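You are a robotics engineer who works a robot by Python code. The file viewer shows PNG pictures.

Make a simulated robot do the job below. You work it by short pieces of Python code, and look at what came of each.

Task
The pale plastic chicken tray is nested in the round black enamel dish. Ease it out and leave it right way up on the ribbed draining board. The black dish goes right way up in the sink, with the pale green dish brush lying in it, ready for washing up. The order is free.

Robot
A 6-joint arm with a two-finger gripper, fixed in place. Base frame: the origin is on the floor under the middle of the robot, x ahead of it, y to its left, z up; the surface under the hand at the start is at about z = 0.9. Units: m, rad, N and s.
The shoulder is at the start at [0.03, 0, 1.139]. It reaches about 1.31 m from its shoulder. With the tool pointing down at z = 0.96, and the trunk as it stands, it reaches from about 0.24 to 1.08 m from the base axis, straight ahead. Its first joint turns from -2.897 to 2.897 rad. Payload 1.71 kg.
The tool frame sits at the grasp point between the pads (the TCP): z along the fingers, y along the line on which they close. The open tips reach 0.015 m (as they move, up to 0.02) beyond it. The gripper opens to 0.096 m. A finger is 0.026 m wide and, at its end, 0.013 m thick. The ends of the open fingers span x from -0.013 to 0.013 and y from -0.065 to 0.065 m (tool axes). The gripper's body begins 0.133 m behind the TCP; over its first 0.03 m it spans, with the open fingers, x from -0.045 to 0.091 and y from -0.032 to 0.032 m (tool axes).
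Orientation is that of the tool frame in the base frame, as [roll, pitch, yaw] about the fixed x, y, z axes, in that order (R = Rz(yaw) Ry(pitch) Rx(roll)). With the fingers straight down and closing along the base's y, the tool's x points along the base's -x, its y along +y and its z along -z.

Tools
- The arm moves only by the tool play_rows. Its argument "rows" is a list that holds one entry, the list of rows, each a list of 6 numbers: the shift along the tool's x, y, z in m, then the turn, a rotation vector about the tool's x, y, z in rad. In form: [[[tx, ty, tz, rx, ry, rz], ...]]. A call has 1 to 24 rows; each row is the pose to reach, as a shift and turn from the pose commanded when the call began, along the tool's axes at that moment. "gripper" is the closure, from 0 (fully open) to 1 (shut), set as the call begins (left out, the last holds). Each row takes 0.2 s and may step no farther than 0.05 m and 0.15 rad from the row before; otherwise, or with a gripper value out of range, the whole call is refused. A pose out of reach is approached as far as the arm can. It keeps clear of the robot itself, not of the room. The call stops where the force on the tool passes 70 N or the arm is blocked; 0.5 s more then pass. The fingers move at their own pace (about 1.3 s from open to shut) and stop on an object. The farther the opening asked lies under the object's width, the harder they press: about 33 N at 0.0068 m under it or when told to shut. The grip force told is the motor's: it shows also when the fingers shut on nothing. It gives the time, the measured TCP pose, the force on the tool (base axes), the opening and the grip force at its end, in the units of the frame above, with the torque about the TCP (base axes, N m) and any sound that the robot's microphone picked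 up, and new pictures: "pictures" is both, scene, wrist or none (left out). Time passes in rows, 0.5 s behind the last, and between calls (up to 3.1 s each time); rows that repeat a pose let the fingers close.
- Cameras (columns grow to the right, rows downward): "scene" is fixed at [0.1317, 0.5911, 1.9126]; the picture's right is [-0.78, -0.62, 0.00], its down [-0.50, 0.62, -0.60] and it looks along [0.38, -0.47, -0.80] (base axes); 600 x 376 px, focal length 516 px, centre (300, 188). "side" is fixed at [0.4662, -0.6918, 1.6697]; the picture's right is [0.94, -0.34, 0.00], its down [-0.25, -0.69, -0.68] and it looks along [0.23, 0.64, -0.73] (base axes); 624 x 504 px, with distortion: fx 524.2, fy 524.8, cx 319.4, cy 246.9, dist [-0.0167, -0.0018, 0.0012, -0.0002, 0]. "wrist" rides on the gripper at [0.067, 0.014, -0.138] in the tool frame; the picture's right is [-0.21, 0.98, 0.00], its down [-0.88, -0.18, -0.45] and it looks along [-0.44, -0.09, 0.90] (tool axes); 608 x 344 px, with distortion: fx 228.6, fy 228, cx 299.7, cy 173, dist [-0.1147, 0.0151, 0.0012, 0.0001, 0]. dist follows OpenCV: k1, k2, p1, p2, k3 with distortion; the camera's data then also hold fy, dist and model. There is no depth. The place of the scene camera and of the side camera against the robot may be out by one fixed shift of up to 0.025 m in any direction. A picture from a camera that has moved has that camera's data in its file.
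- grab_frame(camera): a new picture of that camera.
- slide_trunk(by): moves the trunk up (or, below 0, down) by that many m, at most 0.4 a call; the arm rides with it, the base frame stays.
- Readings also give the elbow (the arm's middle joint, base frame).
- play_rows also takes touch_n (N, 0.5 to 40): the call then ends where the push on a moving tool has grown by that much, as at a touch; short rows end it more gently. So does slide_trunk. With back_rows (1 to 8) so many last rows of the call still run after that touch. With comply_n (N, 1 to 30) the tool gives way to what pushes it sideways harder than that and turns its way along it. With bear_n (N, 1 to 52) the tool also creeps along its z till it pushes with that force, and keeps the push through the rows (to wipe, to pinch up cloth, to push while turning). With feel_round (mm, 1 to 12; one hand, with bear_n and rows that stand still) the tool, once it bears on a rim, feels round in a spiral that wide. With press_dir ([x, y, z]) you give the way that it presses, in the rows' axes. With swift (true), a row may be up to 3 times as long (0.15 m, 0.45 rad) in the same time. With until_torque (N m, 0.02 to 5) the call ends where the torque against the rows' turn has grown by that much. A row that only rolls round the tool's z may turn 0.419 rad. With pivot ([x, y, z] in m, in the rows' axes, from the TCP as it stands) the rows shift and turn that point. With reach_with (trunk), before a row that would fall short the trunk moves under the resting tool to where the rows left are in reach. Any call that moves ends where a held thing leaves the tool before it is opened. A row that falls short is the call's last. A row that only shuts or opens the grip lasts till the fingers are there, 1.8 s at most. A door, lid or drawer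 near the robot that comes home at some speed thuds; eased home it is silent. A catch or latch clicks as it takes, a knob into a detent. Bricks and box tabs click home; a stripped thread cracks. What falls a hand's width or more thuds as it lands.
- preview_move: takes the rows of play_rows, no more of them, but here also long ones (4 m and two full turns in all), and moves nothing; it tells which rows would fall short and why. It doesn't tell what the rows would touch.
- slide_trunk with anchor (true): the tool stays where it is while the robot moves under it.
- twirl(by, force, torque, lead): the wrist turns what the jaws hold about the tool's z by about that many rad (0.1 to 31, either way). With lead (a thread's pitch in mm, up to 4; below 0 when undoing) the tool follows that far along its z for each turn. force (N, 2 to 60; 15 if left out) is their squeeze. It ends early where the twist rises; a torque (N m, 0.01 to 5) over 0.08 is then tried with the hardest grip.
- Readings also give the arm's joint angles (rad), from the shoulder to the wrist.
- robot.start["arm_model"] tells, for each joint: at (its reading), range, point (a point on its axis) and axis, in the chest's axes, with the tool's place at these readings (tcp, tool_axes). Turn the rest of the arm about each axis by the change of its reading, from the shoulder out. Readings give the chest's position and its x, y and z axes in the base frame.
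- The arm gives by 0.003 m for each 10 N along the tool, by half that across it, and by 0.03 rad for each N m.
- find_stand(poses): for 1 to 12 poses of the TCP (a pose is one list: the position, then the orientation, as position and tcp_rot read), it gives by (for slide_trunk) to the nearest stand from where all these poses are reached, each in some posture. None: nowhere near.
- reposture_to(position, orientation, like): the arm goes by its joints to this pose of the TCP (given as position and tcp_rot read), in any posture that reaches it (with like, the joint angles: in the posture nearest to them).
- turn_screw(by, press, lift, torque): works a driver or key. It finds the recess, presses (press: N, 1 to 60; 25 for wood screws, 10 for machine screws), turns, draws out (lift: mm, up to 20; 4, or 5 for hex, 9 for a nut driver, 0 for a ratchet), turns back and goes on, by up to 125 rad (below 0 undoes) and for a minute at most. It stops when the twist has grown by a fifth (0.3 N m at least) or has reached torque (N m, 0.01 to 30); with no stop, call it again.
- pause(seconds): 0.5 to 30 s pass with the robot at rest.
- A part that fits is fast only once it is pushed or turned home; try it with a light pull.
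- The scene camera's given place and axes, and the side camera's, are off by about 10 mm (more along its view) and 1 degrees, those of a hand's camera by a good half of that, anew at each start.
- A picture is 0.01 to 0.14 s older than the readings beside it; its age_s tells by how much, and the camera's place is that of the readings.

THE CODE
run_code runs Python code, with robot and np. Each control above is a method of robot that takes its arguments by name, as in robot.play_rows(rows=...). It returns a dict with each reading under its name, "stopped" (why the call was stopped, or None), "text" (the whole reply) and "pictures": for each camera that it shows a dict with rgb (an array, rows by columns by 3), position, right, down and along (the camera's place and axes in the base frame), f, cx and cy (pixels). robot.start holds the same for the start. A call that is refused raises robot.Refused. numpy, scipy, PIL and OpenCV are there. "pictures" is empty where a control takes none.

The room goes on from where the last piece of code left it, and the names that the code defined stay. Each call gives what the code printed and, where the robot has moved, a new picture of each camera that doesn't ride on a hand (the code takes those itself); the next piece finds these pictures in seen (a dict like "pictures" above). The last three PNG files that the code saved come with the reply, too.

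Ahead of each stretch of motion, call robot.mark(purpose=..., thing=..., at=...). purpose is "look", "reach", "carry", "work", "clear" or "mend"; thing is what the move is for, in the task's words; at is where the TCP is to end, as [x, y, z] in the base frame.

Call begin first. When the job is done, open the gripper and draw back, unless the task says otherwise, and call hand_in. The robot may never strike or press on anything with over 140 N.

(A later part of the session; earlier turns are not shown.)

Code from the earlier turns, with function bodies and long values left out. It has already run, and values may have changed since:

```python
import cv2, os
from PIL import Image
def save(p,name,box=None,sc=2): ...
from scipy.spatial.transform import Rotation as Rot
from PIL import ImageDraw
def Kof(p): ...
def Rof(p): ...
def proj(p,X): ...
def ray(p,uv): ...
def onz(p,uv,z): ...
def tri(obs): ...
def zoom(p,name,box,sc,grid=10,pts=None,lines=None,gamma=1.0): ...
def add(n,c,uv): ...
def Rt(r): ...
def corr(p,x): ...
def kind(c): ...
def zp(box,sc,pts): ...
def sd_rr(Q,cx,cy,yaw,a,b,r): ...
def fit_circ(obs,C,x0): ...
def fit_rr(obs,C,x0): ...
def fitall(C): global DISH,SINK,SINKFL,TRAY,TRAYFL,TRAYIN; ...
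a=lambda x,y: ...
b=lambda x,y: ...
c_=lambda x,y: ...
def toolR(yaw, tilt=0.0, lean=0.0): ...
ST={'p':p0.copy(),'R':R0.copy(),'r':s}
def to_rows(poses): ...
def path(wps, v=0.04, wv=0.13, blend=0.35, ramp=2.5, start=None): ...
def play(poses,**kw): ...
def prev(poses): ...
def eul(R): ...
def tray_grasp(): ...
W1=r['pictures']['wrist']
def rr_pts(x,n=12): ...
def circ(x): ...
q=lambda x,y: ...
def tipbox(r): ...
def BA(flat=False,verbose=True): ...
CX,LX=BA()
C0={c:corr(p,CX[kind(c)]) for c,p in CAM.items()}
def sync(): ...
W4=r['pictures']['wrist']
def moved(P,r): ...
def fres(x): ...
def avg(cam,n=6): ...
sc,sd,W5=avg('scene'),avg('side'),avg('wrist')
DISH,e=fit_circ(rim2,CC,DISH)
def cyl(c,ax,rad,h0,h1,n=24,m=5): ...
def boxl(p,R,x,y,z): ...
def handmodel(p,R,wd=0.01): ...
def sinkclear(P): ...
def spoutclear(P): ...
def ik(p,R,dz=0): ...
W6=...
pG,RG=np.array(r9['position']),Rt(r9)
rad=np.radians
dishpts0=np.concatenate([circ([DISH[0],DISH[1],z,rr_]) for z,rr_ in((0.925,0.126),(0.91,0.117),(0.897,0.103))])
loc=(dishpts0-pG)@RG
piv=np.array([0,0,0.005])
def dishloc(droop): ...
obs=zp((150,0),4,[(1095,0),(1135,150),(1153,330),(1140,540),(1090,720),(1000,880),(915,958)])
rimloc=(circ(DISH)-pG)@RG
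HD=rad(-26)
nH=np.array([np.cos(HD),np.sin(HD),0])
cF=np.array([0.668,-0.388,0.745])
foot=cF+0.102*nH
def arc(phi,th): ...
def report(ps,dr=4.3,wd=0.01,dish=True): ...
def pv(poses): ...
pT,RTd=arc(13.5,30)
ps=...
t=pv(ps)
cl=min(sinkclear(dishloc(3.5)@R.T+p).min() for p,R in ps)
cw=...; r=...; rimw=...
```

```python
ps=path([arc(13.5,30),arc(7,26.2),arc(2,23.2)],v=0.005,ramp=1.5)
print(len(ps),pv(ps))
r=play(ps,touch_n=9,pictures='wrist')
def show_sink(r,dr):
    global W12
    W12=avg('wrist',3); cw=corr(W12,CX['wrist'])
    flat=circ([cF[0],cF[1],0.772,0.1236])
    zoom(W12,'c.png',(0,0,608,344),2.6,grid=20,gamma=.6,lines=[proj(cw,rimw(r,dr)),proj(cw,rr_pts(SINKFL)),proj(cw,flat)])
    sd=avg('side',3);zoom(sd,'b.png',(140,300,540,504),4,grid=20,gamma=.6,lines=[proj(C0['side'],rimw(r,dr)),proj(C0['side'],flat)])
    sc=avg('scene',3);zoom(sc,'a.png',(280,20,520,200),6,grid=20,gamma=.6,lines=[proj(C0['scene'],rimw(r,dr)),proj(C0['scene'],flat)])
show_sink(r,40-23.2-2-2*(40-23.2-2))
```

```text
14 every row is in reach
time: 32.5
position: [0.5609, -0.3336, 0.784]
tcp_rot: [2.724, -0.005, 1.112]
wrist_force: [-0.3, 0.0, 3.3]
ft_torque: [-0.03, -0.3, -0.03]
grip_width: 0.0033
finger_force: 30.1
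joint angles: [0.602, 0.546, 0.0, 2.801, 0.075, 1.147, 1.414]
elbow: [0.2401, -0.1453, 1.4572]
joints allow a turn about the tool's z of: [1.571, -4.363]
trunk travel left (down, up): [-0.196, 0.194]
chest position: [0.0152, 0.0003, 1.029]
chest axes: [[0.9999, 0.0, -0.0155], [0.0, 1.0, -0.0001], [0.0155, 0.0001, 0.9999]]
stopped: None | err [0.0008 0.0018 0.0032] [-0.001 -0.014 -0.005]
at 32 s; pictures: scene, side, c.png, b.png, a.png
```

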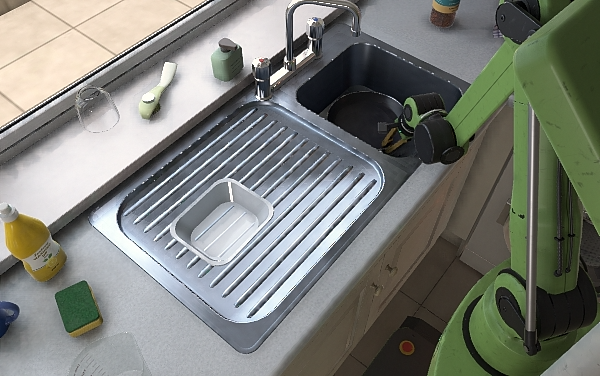

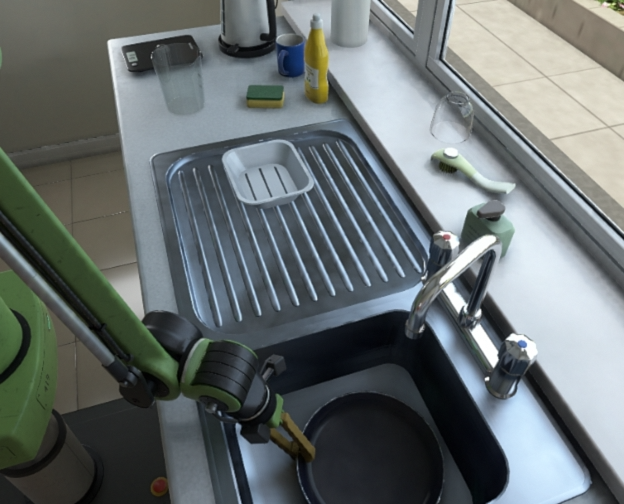

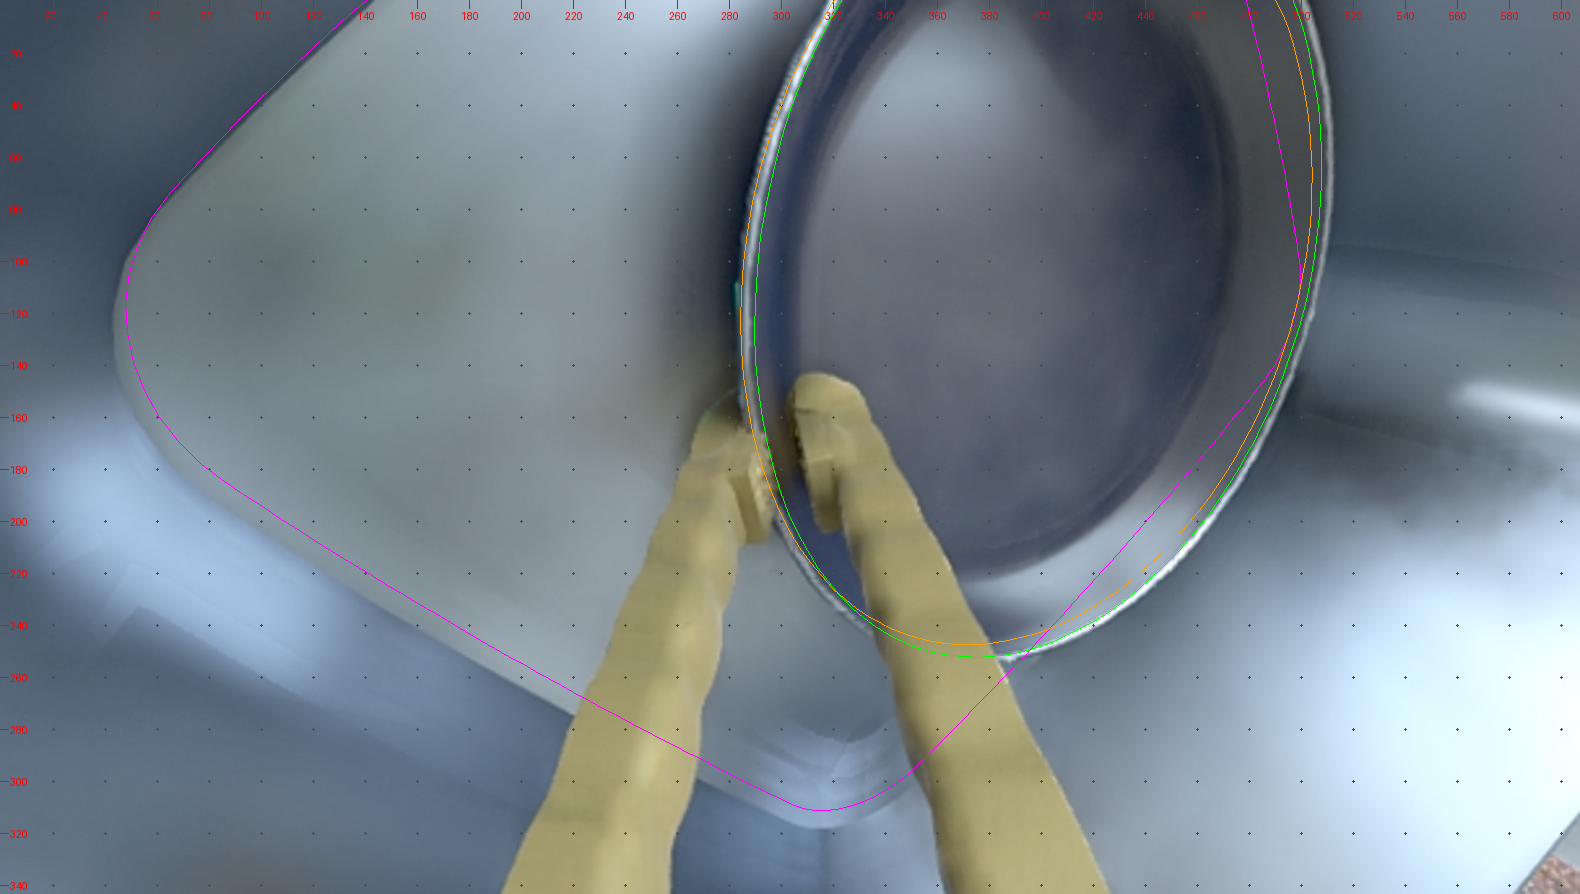

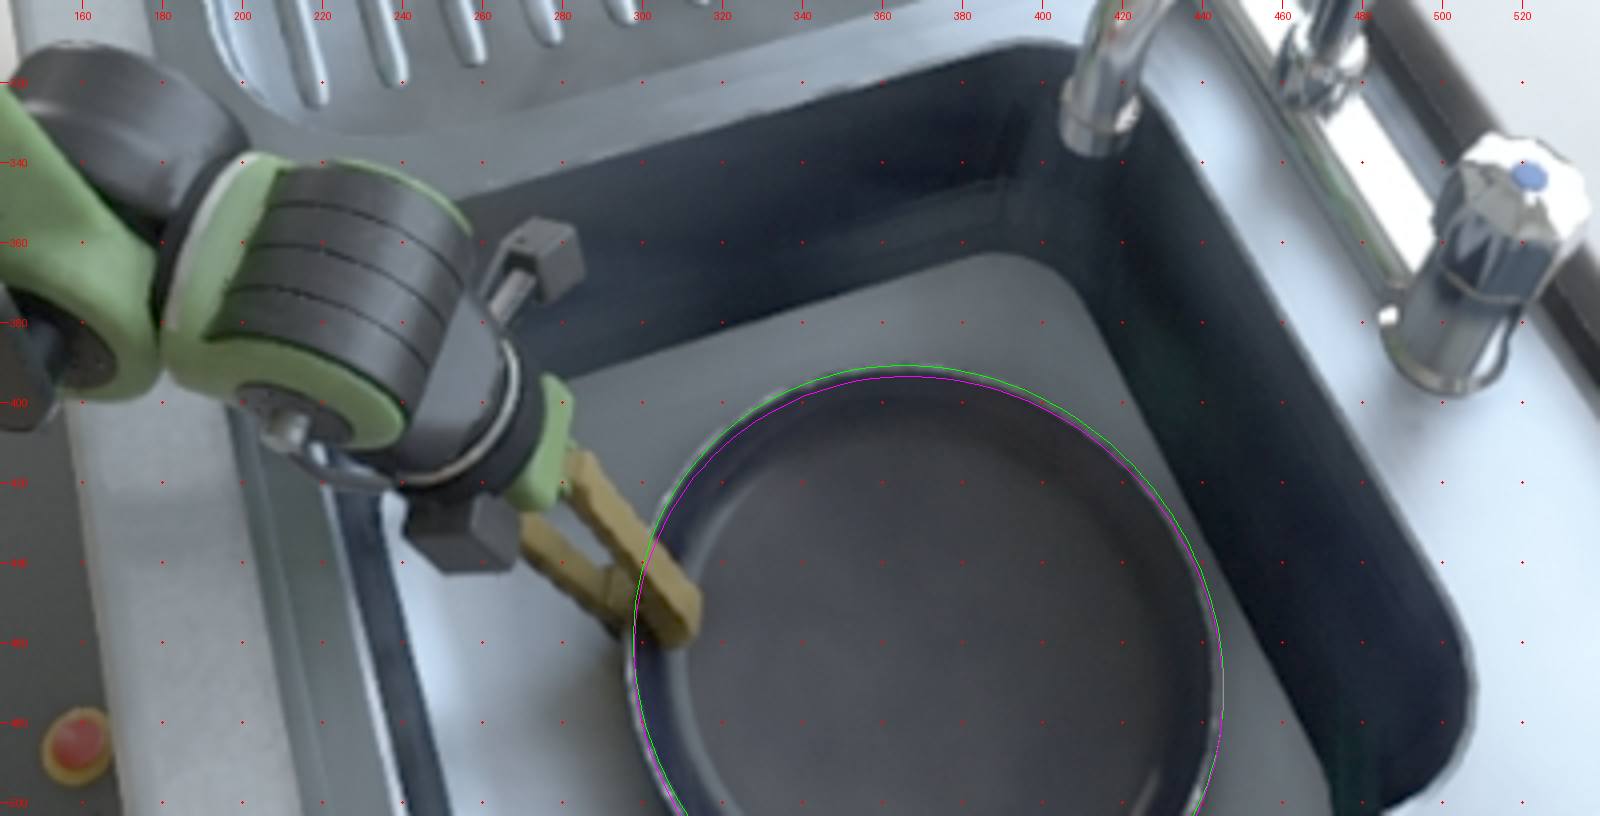

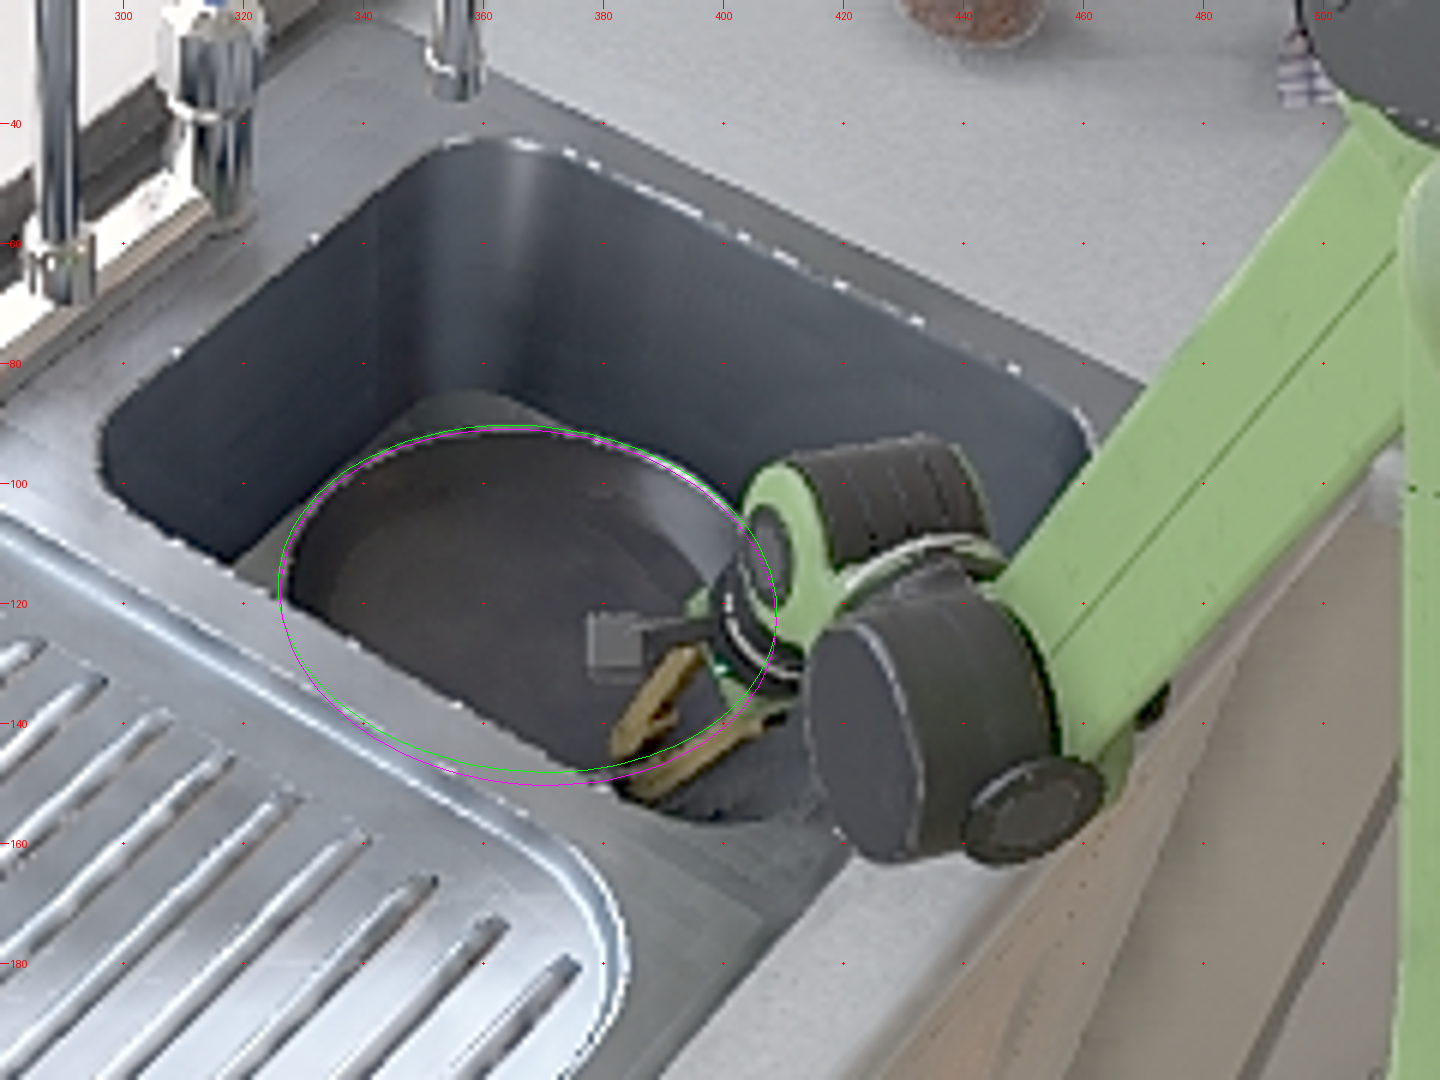

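```python
for z in (0.945,0.95,0.955,0.96):
    print(z,onz(C0['scene'],[a(1310,335),a(645,835)],z)[:,0],onz(C0['side'],[b(0,770),b(195,1055)],z)[:,0],onz(C0['wrist'],[c_(450,130),c_(1140,15)],z)[:,0],onz(C0['w1'],[q(1352,20),q(1300,380)],z)[:,0])
sc,sd=avg('scene'),avg('side')
nose=np.array([1.0146,0.1232]); tail=(LX['tailnear'][:2]+LX['tailfar'][:2])/2
u=(tail-nose)/np.linalg.norm(tail-nose); print(u,np.linalg.norm(tail-nose),np.degrees(np.arctan2(u[0],-u[1])))
def plane_view(cam,img,O,e1,e2,r1,r2,res=0.00025):
    A,Bq=np.meshgrid(np.arange(r1[0],r1[1],res),np.arange(r2[1],r2[0],-res))
    P=O+A.reshape(-1,1)*e1+Bq.reshape(-1,1)*e2
    uv=proj(cam,P).reshape(A.shape+(2,)).astype(np.float32)
    im=Image.fromarray(cv2.remap(img,uv[...,0],uv[...,1],cv2.INTER_CUBIC)); d=ImageDraw.Draw(im)
    for s_ in np.arange(np.ceil(r1[0]*100),r1[1]*100):
        for t_ in np.arange(np.ceil(r2[0]*100),r2[1]*100):
            x,y=(s_/100-r1[0])/res,(r2[1]-t_/100)/res; d.ellipse([x-1,y-1,x+1,y+1],fill=(255,0,0))
            if s_==np.ceil(r1[0]*100): d.text((x+3,y-5),str(int(t_)),fill=(255,0,0))
        d.text((x-3,2),str(int(s_)),fill=(255,0,0))
    return np.array(im)
U=np.r_[u,0]; V=np.array([-u[1],u[0],0]); Z=np.array([0,0,1.])
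views=[(C0['scene'],sc['rgb']),(C0['side'],sd['rgb']),(C0['w1'],W1['rgb']),(corr(W4,CX['wrist']),W4['rgb']),(corr(W5,CX['wrist']),W5['rgb']),(corr(W6,CX['wrist']),W6['rgb'])]
ims=[plane_view(c,i,np.r_[nose,0],U,Z,(-0.015,0.205),(0.925,1.025)) for c,i in views]
Image.fromarray(np.vstack([np.hstack(ims[0:2]),np.hstack(ims[2:4]),np.hstack(ims[4:6])])).save('a.png')
for c,i in views:
    d=np.r_[nose+0.1*u,0.965]-c['position']; d/=np.linalg.norm(d); print(d@U,d@V,d@Z)
ims=[plane_view(c,i,np.r_[nose,0.966],U,V,(-0.015,0.205),(-0.05,0.05)) for c,i in views[:2]]
Image.fromarray(np.vstack(ims)).save('b.png')
```

```text
0.945 [0.9341 0.9375] [0.9377 0.9346] [0.9416 0.9405] [0.9395 0.9744]
0.95 [0.9299 0.9333] [0.9344 0.9313] [0.9343 0.9333] [0.9286 0.9625]
0.955 [0.9257 0.929 ] [0.9311 0.928 ] [0.927 0.926] [0.9177 0.9505]
0.96 [0.9214 0.9248] [0.9277 0.9247] [0.9198 0.9187] [0.9067 0.9386]
[ 0.4526 -0.8917] 0.1903550071025407 26.913473322673127
0.6461463137378489 0.40129792959892896 -0.6491955891275005
-0.31838334408402347 0.7364732810979759 -0.5968577321595626
0.35797834900906045 0.8868587095670278 -0.2921183508543296
0.3636766830998599 0.8703902633318079 -0.3319036903480738
0.7713511980575878 0.6184488614826692 -0.15012772890413767
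0.42277906853573366 0.8501599203035104 -0.3138247426790728
at 32 s; pictures: a.png, b.png
```

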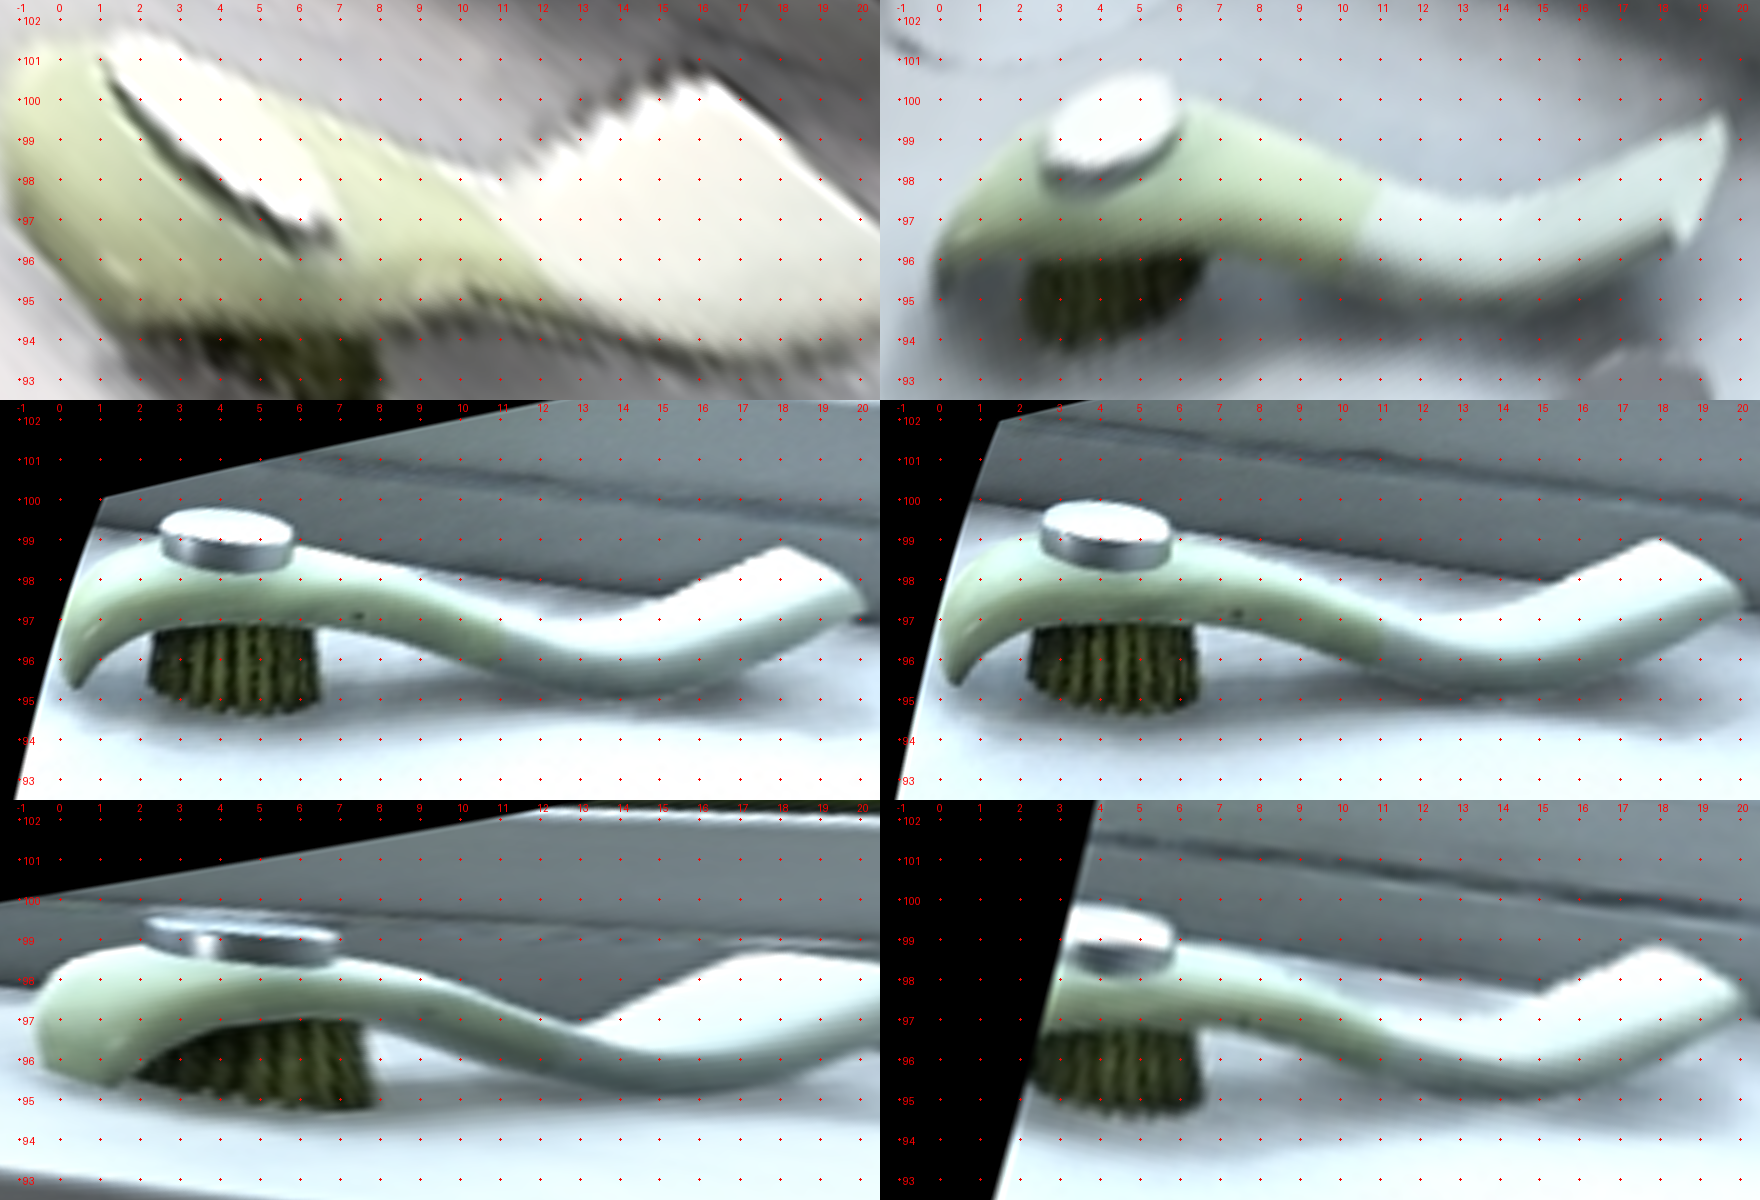

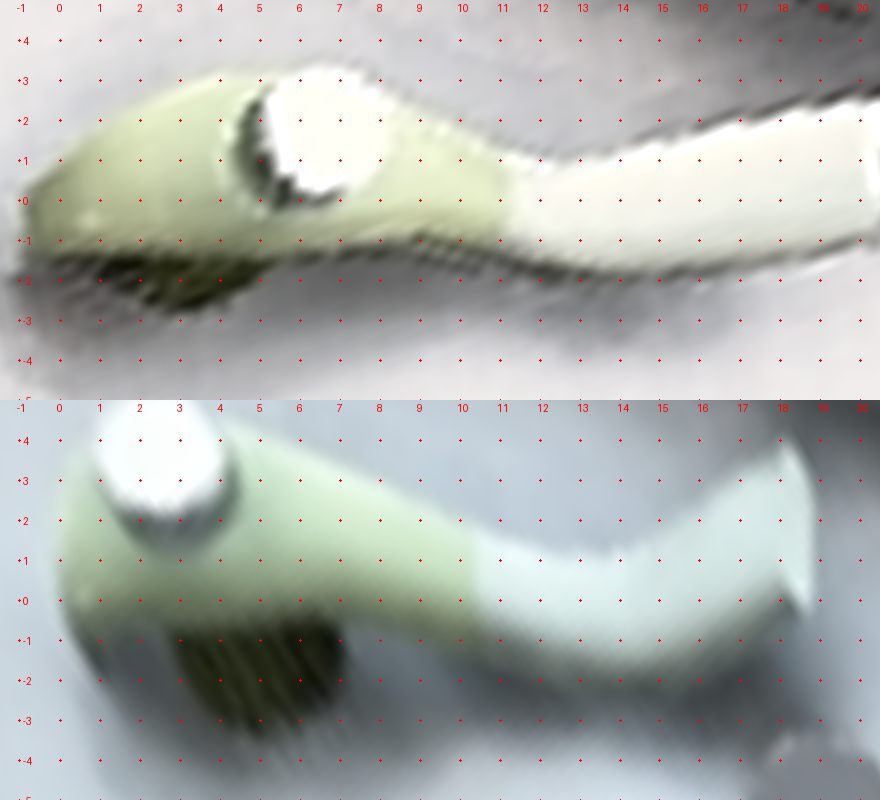

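```python
gB=np.r_[nose+0.085*u,0.980]; RB=toolR(rad(27),rad(10))
preB=gB-0.075*RB[:,2]
def obstclear(P):
    out={}
    for n,(x,y,r_,zt) in {'red':(.878,-.166,.028,1.03),'blue':(.878,-.39,.028,1.03),'soap':(.975,-.144,.05,1.055),'glass':(1.10,.195,.047,1.055),'tray':(.66,.21,.125,.945)}.items():
        h=np.hypot(P[:,0]-x,P[:,1]-y)-r_; up=P[:,2]-zt
        out[n]=np.min(np.where(up>0,np.hypot(np.maximum(h,0),up),h))
    out['window']=1.145-P[:,0].max(); out['spout']=spoutclear(P); out['sink']=sinkclear(P).min()
    k=sorted(out,key=out.get)[:3]; return {n:round(float(out[n]),3) for n in k}
def allpts(p,R,wd): return np.concatenate([np.concatenate(v) for v in handmodel(p,R,wd).values()])
up1=ST['p']+toolR(HD,rad(20))[:,2]*-0.04
ps=path([(up1,ST['R']),([0.59,-0.27,0.975],toolR(rad(-18),rad(21))),([0.68,-0.08,1.02],toolR(rad(0),rad(17))),(preB,RB)],v=0.045,blend=0.45,ramp=3)
print(len(ps),pv(ps[:24]))
for p,R in ps: print(p.round(3),obstclear(allpts(p,R,0.02)),ik(p,R,-.11))
```

```text
22 every row is in reach
[ 0.558 -0.334  0.787] {'sink': 0.015, 'spout': 0.198, 'blue': 0.268} [0.579 2.788 0.426]
[ 0.552 -0.331  0.807] {'sink': 0.016, 'spout': 0.201, 'blue': 0.274} [0.525 2.75  0.419]
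[ 0.554 -0.321  0.84 ] {'sink': 0.034, 'spout': 0.193, 'blue': 0.275} [0.446 2.671 0.419]
[ 0.564 -0.306  0.879] {'sink': 0.06, 'spout': 0.172, 'blue': 0.268} [0.363 2.567 0.429]
[ 0.575 -0.291  0.917] {'sink': 0.066, 'spout': 0.156, 'red': 0.26} [0.291 2.463 0.442]
[ 0.587 -0.271  0.949] {'sink': 0.054, 'spout': 0.142, 'red': 0.253} [0.238 2.377 0.456]
[ 0.601 -0.245  0.973] {'sink': 0.05, 'spout': 0.137, 'red': 0.231} [0.204 2.312 0.469]
[ 0.617 -0.213  0.988] {'sink': 0.06, 'spout': 0.146, 'red': 0.208} [0.19  2.268 0.482]
[ 0.635 -0.175  0.997] {'sink': 0.069, 'spout': 0.165, 'red': 0.187} [0.19  2.238 0.494]
[ 0.654 -0.139  1.006] {'sink': 0.078, 'red': 0.171, 'spout': 0.179} [0.199 2.209 0.509]
[ 0.678 -0.108  1.014] {'sink': 0.086, 'red': 0.151, 'tray': 0.188} [0.226 2.18  0.532]
[ 0.707 -0.082  1.02 ] {'sink': 0.092, 'red': 0.133, 'tray': 0.168} [0.267 2.148 0.561]
[ 0.741 -0.062  1.025] {'sink': 0.098, 'red': 0.117, 'tray': 0.157} [0.322 2.113 0.595]
[ 0.78  -0.047  1.029] {'sink': 0.102, 'red': 0.104, 'soap': 0.14} [0.389 2.072 0.635]
[ 0.82  -0.033  1.033] {'red': 0.102, 'sink': 0.106, 'soap': 0.115} [0.462 2.025 0.677]
[ 0.86  -0.019  1.037] {'soap': 0.098, 'red': 0.108, 'sink': 0.11} [0.538 1.972 0.719]
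[ 0.9   -0.006  1.041] {'soap': 0.093, 'sink': 0.114, 'red': 0.115} [0.617 1.912 0.762]
[0.941 0.008 1.044] {'soap': 0.093, 'sink': 0.119, 'red': 0.133} [0.704 1.843 0.805]
[0.981 0.021 1.048] {'soap': 0.095, 'sink': 0.123, 'window': 0.135} [0.801 1.76  0.849]
[1.015 0.032 1.051] {'window': 0.102, 'soap': 0.105, 'glass': 0.109} [0.894 1.676 0.885]
[1.035 0.039 1.053] {'window': 0.082, 'glass': 0.095, 'soap': 0.115} [0.961 1.615 0.907]
[1.041 0.041 1.054] {'window': 0.075, 'glass': 0.091, 'soap': 0.119} [0.986 1.591 0.914]
at 32 s; pictures: scene, side
```

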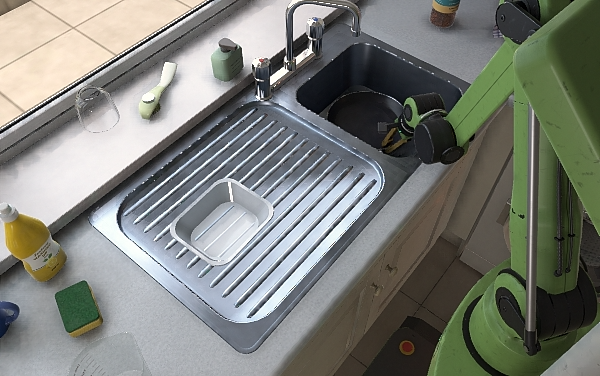

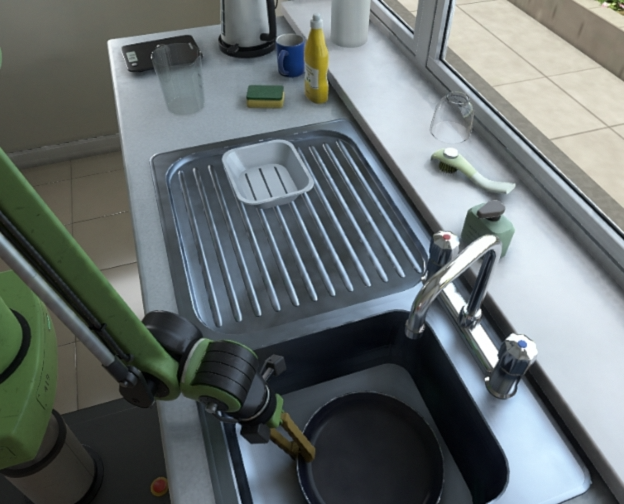

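```python
robot.mark(purpose='clear',thing='round black enamel dish',at=list(map(float,up1)))
r=play([(ST['p']+[0,0,0.001],ST['R'])],gripper=0.79,pictures='wrist')
show_sink(r,-14.8)
```

```text
time: 34.0
position: [0.5605, -0.3339, 0.7825]
tcp_rot: [2.728, -0.007, 1.119]
wrist_force: [0.7, 0.1, -0.1]
ft_torque: [0.02, 0.01, 0.0]
grip_width: 0.0198
finger_force: 0.1
joint angles: [0.604, 0.546, 0.0, 2.8, 0.082, 1.152, 1.405]
elbow: [0.2435, -0.1452, 1.454]
joints allow a turn about the tool's z of: [1.571, -4.363]
trunk travel left (down, up): [-0.196, 0.194]
chest position: [0.0154, 0.0002, 1.029]
chest axes: [[0.9999, 0.0, -0.0157], [0.0, 1.0, 0.0001], [0.0157, -0.0001, 0.9999]]
stopped: None | err [0.0004 0.0015 0.0007] [ 0.002 -0.011  0.002]
at 34 s; pictures: scene, side, c.png, b.png, a.png
```

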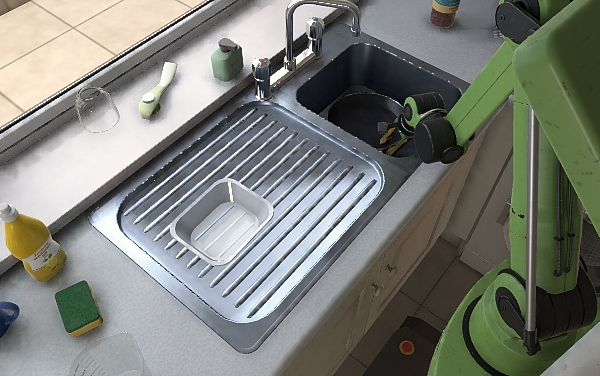

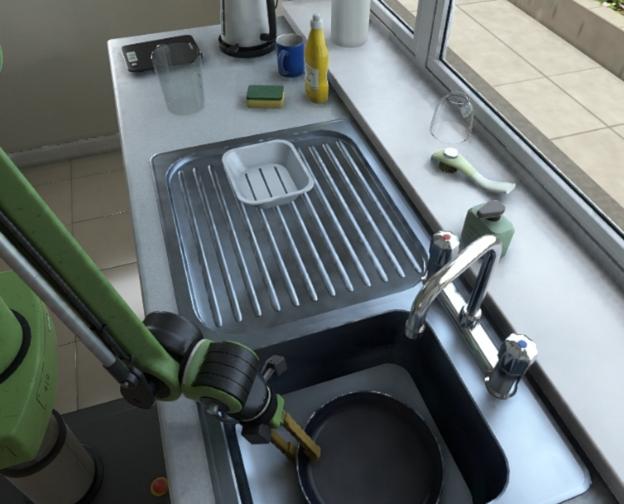

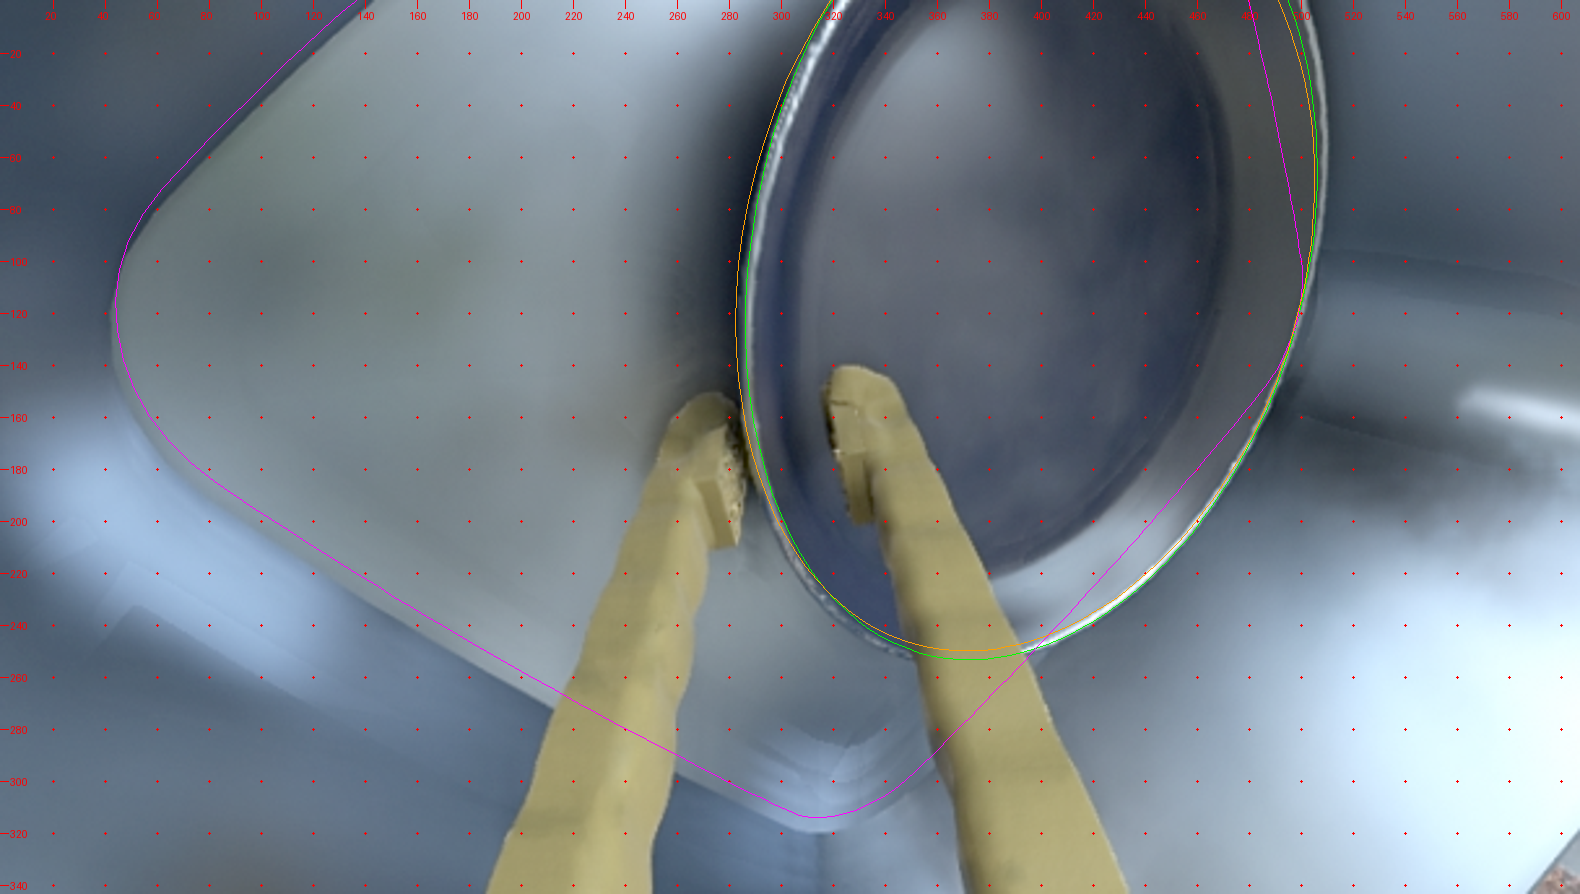

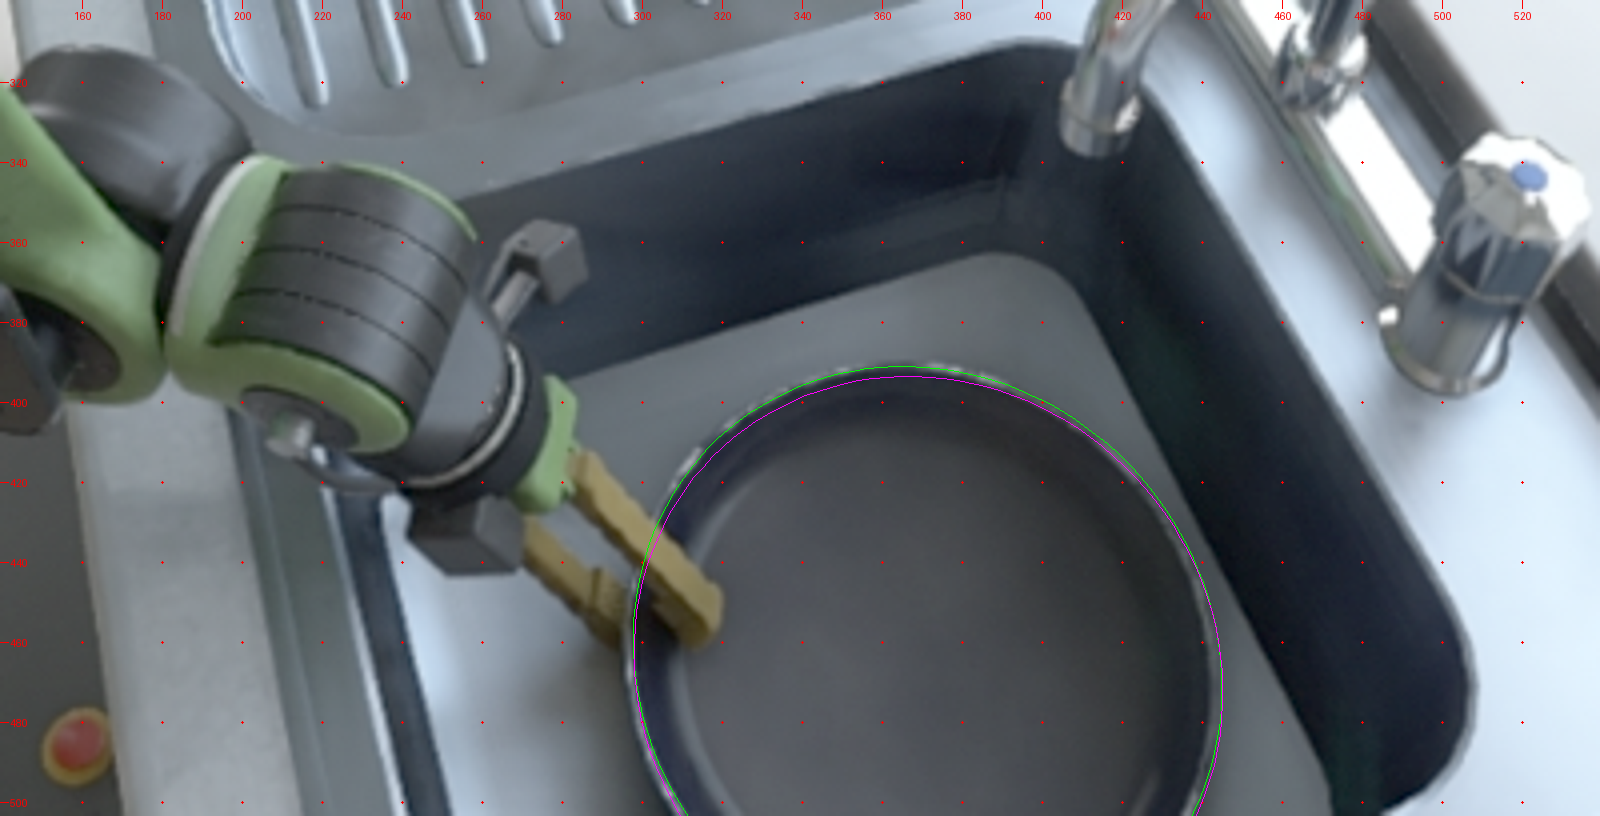

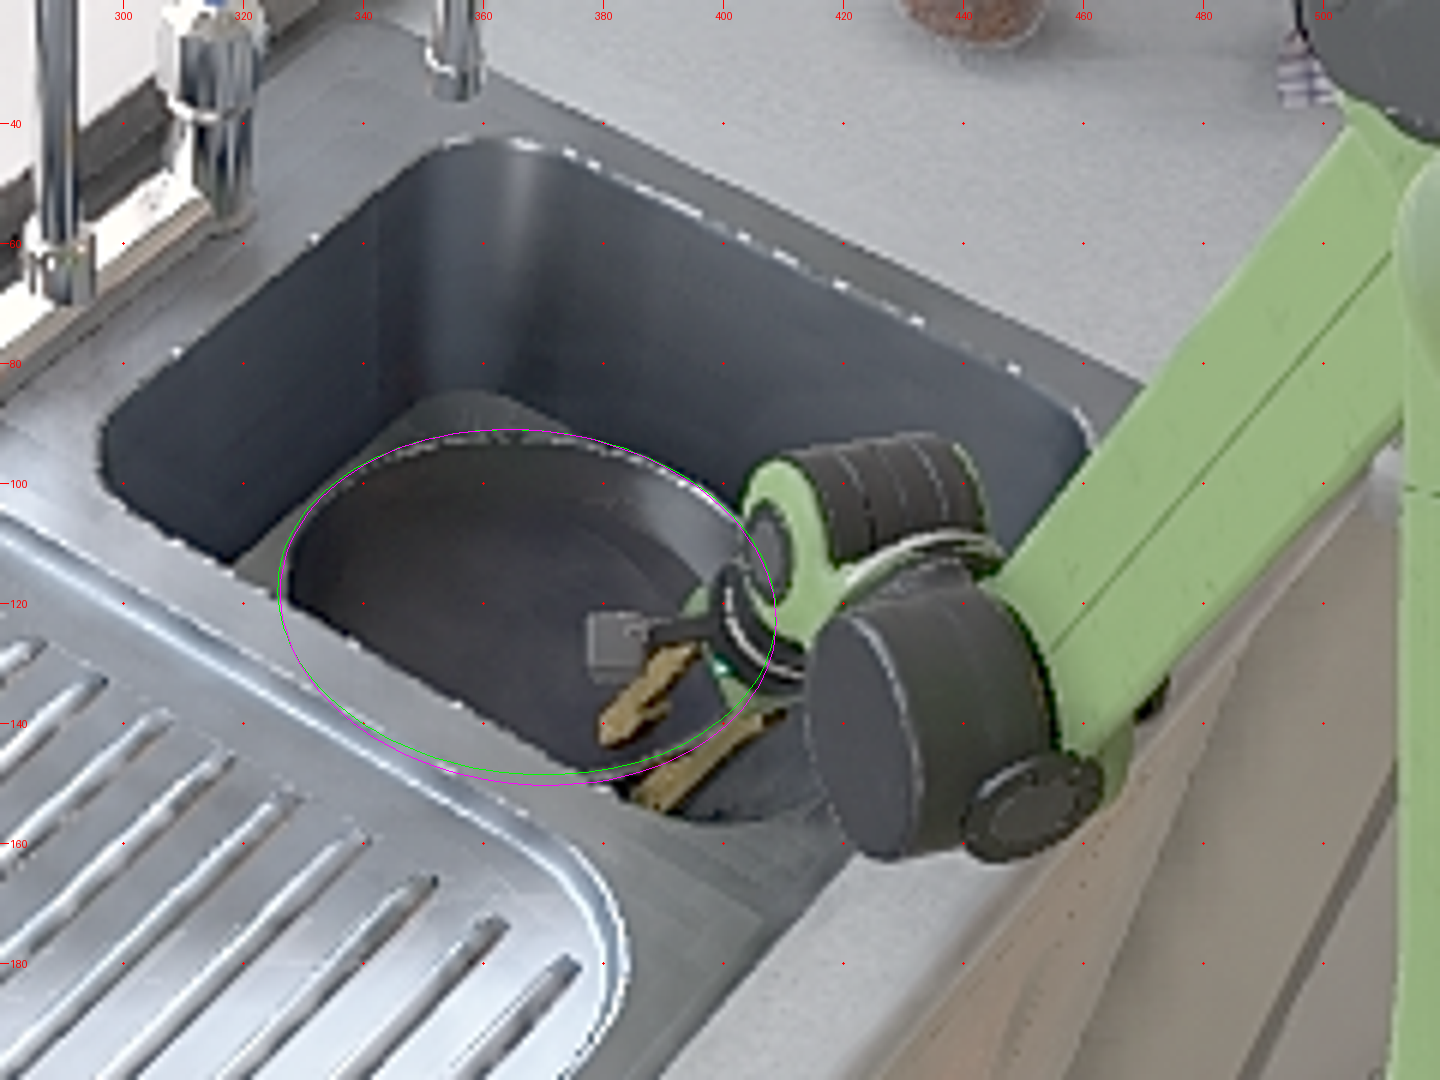

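```python
up1=ST['p']+toolR(HD,rad(27))[:,2]*-0.045
ps=path([(up1,ST['R']),([0.59,-0.27,0.975],toolR(rad(-18),rad(21))),([0.68,-0.08,1.02],toolR(rad(0),rad(17))),(preB,RB)],v=0.045,blend=0.45,ramp=3)
t=pv(ps);print(len(ps),t)
for p,R in ps[:5]: print(p.round(3),obstclear(allpts(p,R,0.02)))
if t.startswith('every') and min(sinkclear(allpts(p,R,.02)).min() for p,R in ps)>0.011:
    robot.mark(purpose='reach',thing='pale green dish brush',at=list(map(float,gB)))
    r=play(ps,pictures='wrist'); r13=r
    W13=avg('wrist',3); cw=corr(W13,CX['wrist'])
    axisP=np.array([np.r_[nose+s_*u,z] for s_,z in((0,.96),(.042,.9925),(.085,.982),(.11,.971),(.14,.966),(.19,.981))])
    zoom(W13,'c.png',(0,0,608,344),2.6,grid=20,lines=[proj(cw,axisP)],pts=proj(cw,np.r_[axisP,[LX['tailnear'],LX['tailfar']]]))
    sd=avg('side',3);zoom(sd,'b.png',(380,30,560,230),6,pts=proj(C0['side'],tipbox(r)))
    sc=avg('scene',3);zoom(sc,'a.png',(60,0,260,140),7,pts=proj(C0['scene'],tipbox(r)))
```

```text
22 every row is in reach
[ 0.557 -0.334  0.788] {'sink': 0.014, 'spout': 0.198, 'blue': 0.269}
[ 0.549 -0.33   0.807] {'sink': 0.013, 'spout': 0.204, 'blue': 0.278}
[ 0.547 -0.32   0.839] {'sink': 0.028, 'spout': 0.199, 'blue': 0.281}
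[ 0.559 -0.306  0.878] {'sink': 0.055, 'spout': 0.177, 'blue': 0.273}
[ 0.571 -0.291  0.916] {'sink': 0.066, 'spout': 0.159, 'red': 0.262}
time: 38.9
position: [1.0408, 0.0409, 1.058]
tcp_rot: [2.96, -0.004, 2.036]
wrist_force: [0.5, -0.4, -0.7]
ft_torque: [0.01, 0.03, 0.0]
grip_width: 0.0198
finger_force: 0.1
joint angles: [-0.021, 0.895, 0.0, 1.614, 0.08, 1.395, 1.117]
elbow: [0.4204, 0.0098, 1.3426]
joints allow a turn about the tool's z of: [1.745, -4.014]
trunk travel left (down, up): [-0.196, 0.194]
chest position: [0.0158, 0.0002, 1.029]
chest axes: [[0.9999, 0.0, -0.016], [0.0, 1.0, 0.0001], [0.016, -0.0001, 0.9999]]
stopped: None | err [-0.0007 -0.0006  0.0041] [ 0.007 -0.004 -0.006]
at 39 s; pictures: scene, side, c.png, b.png, a.png
```

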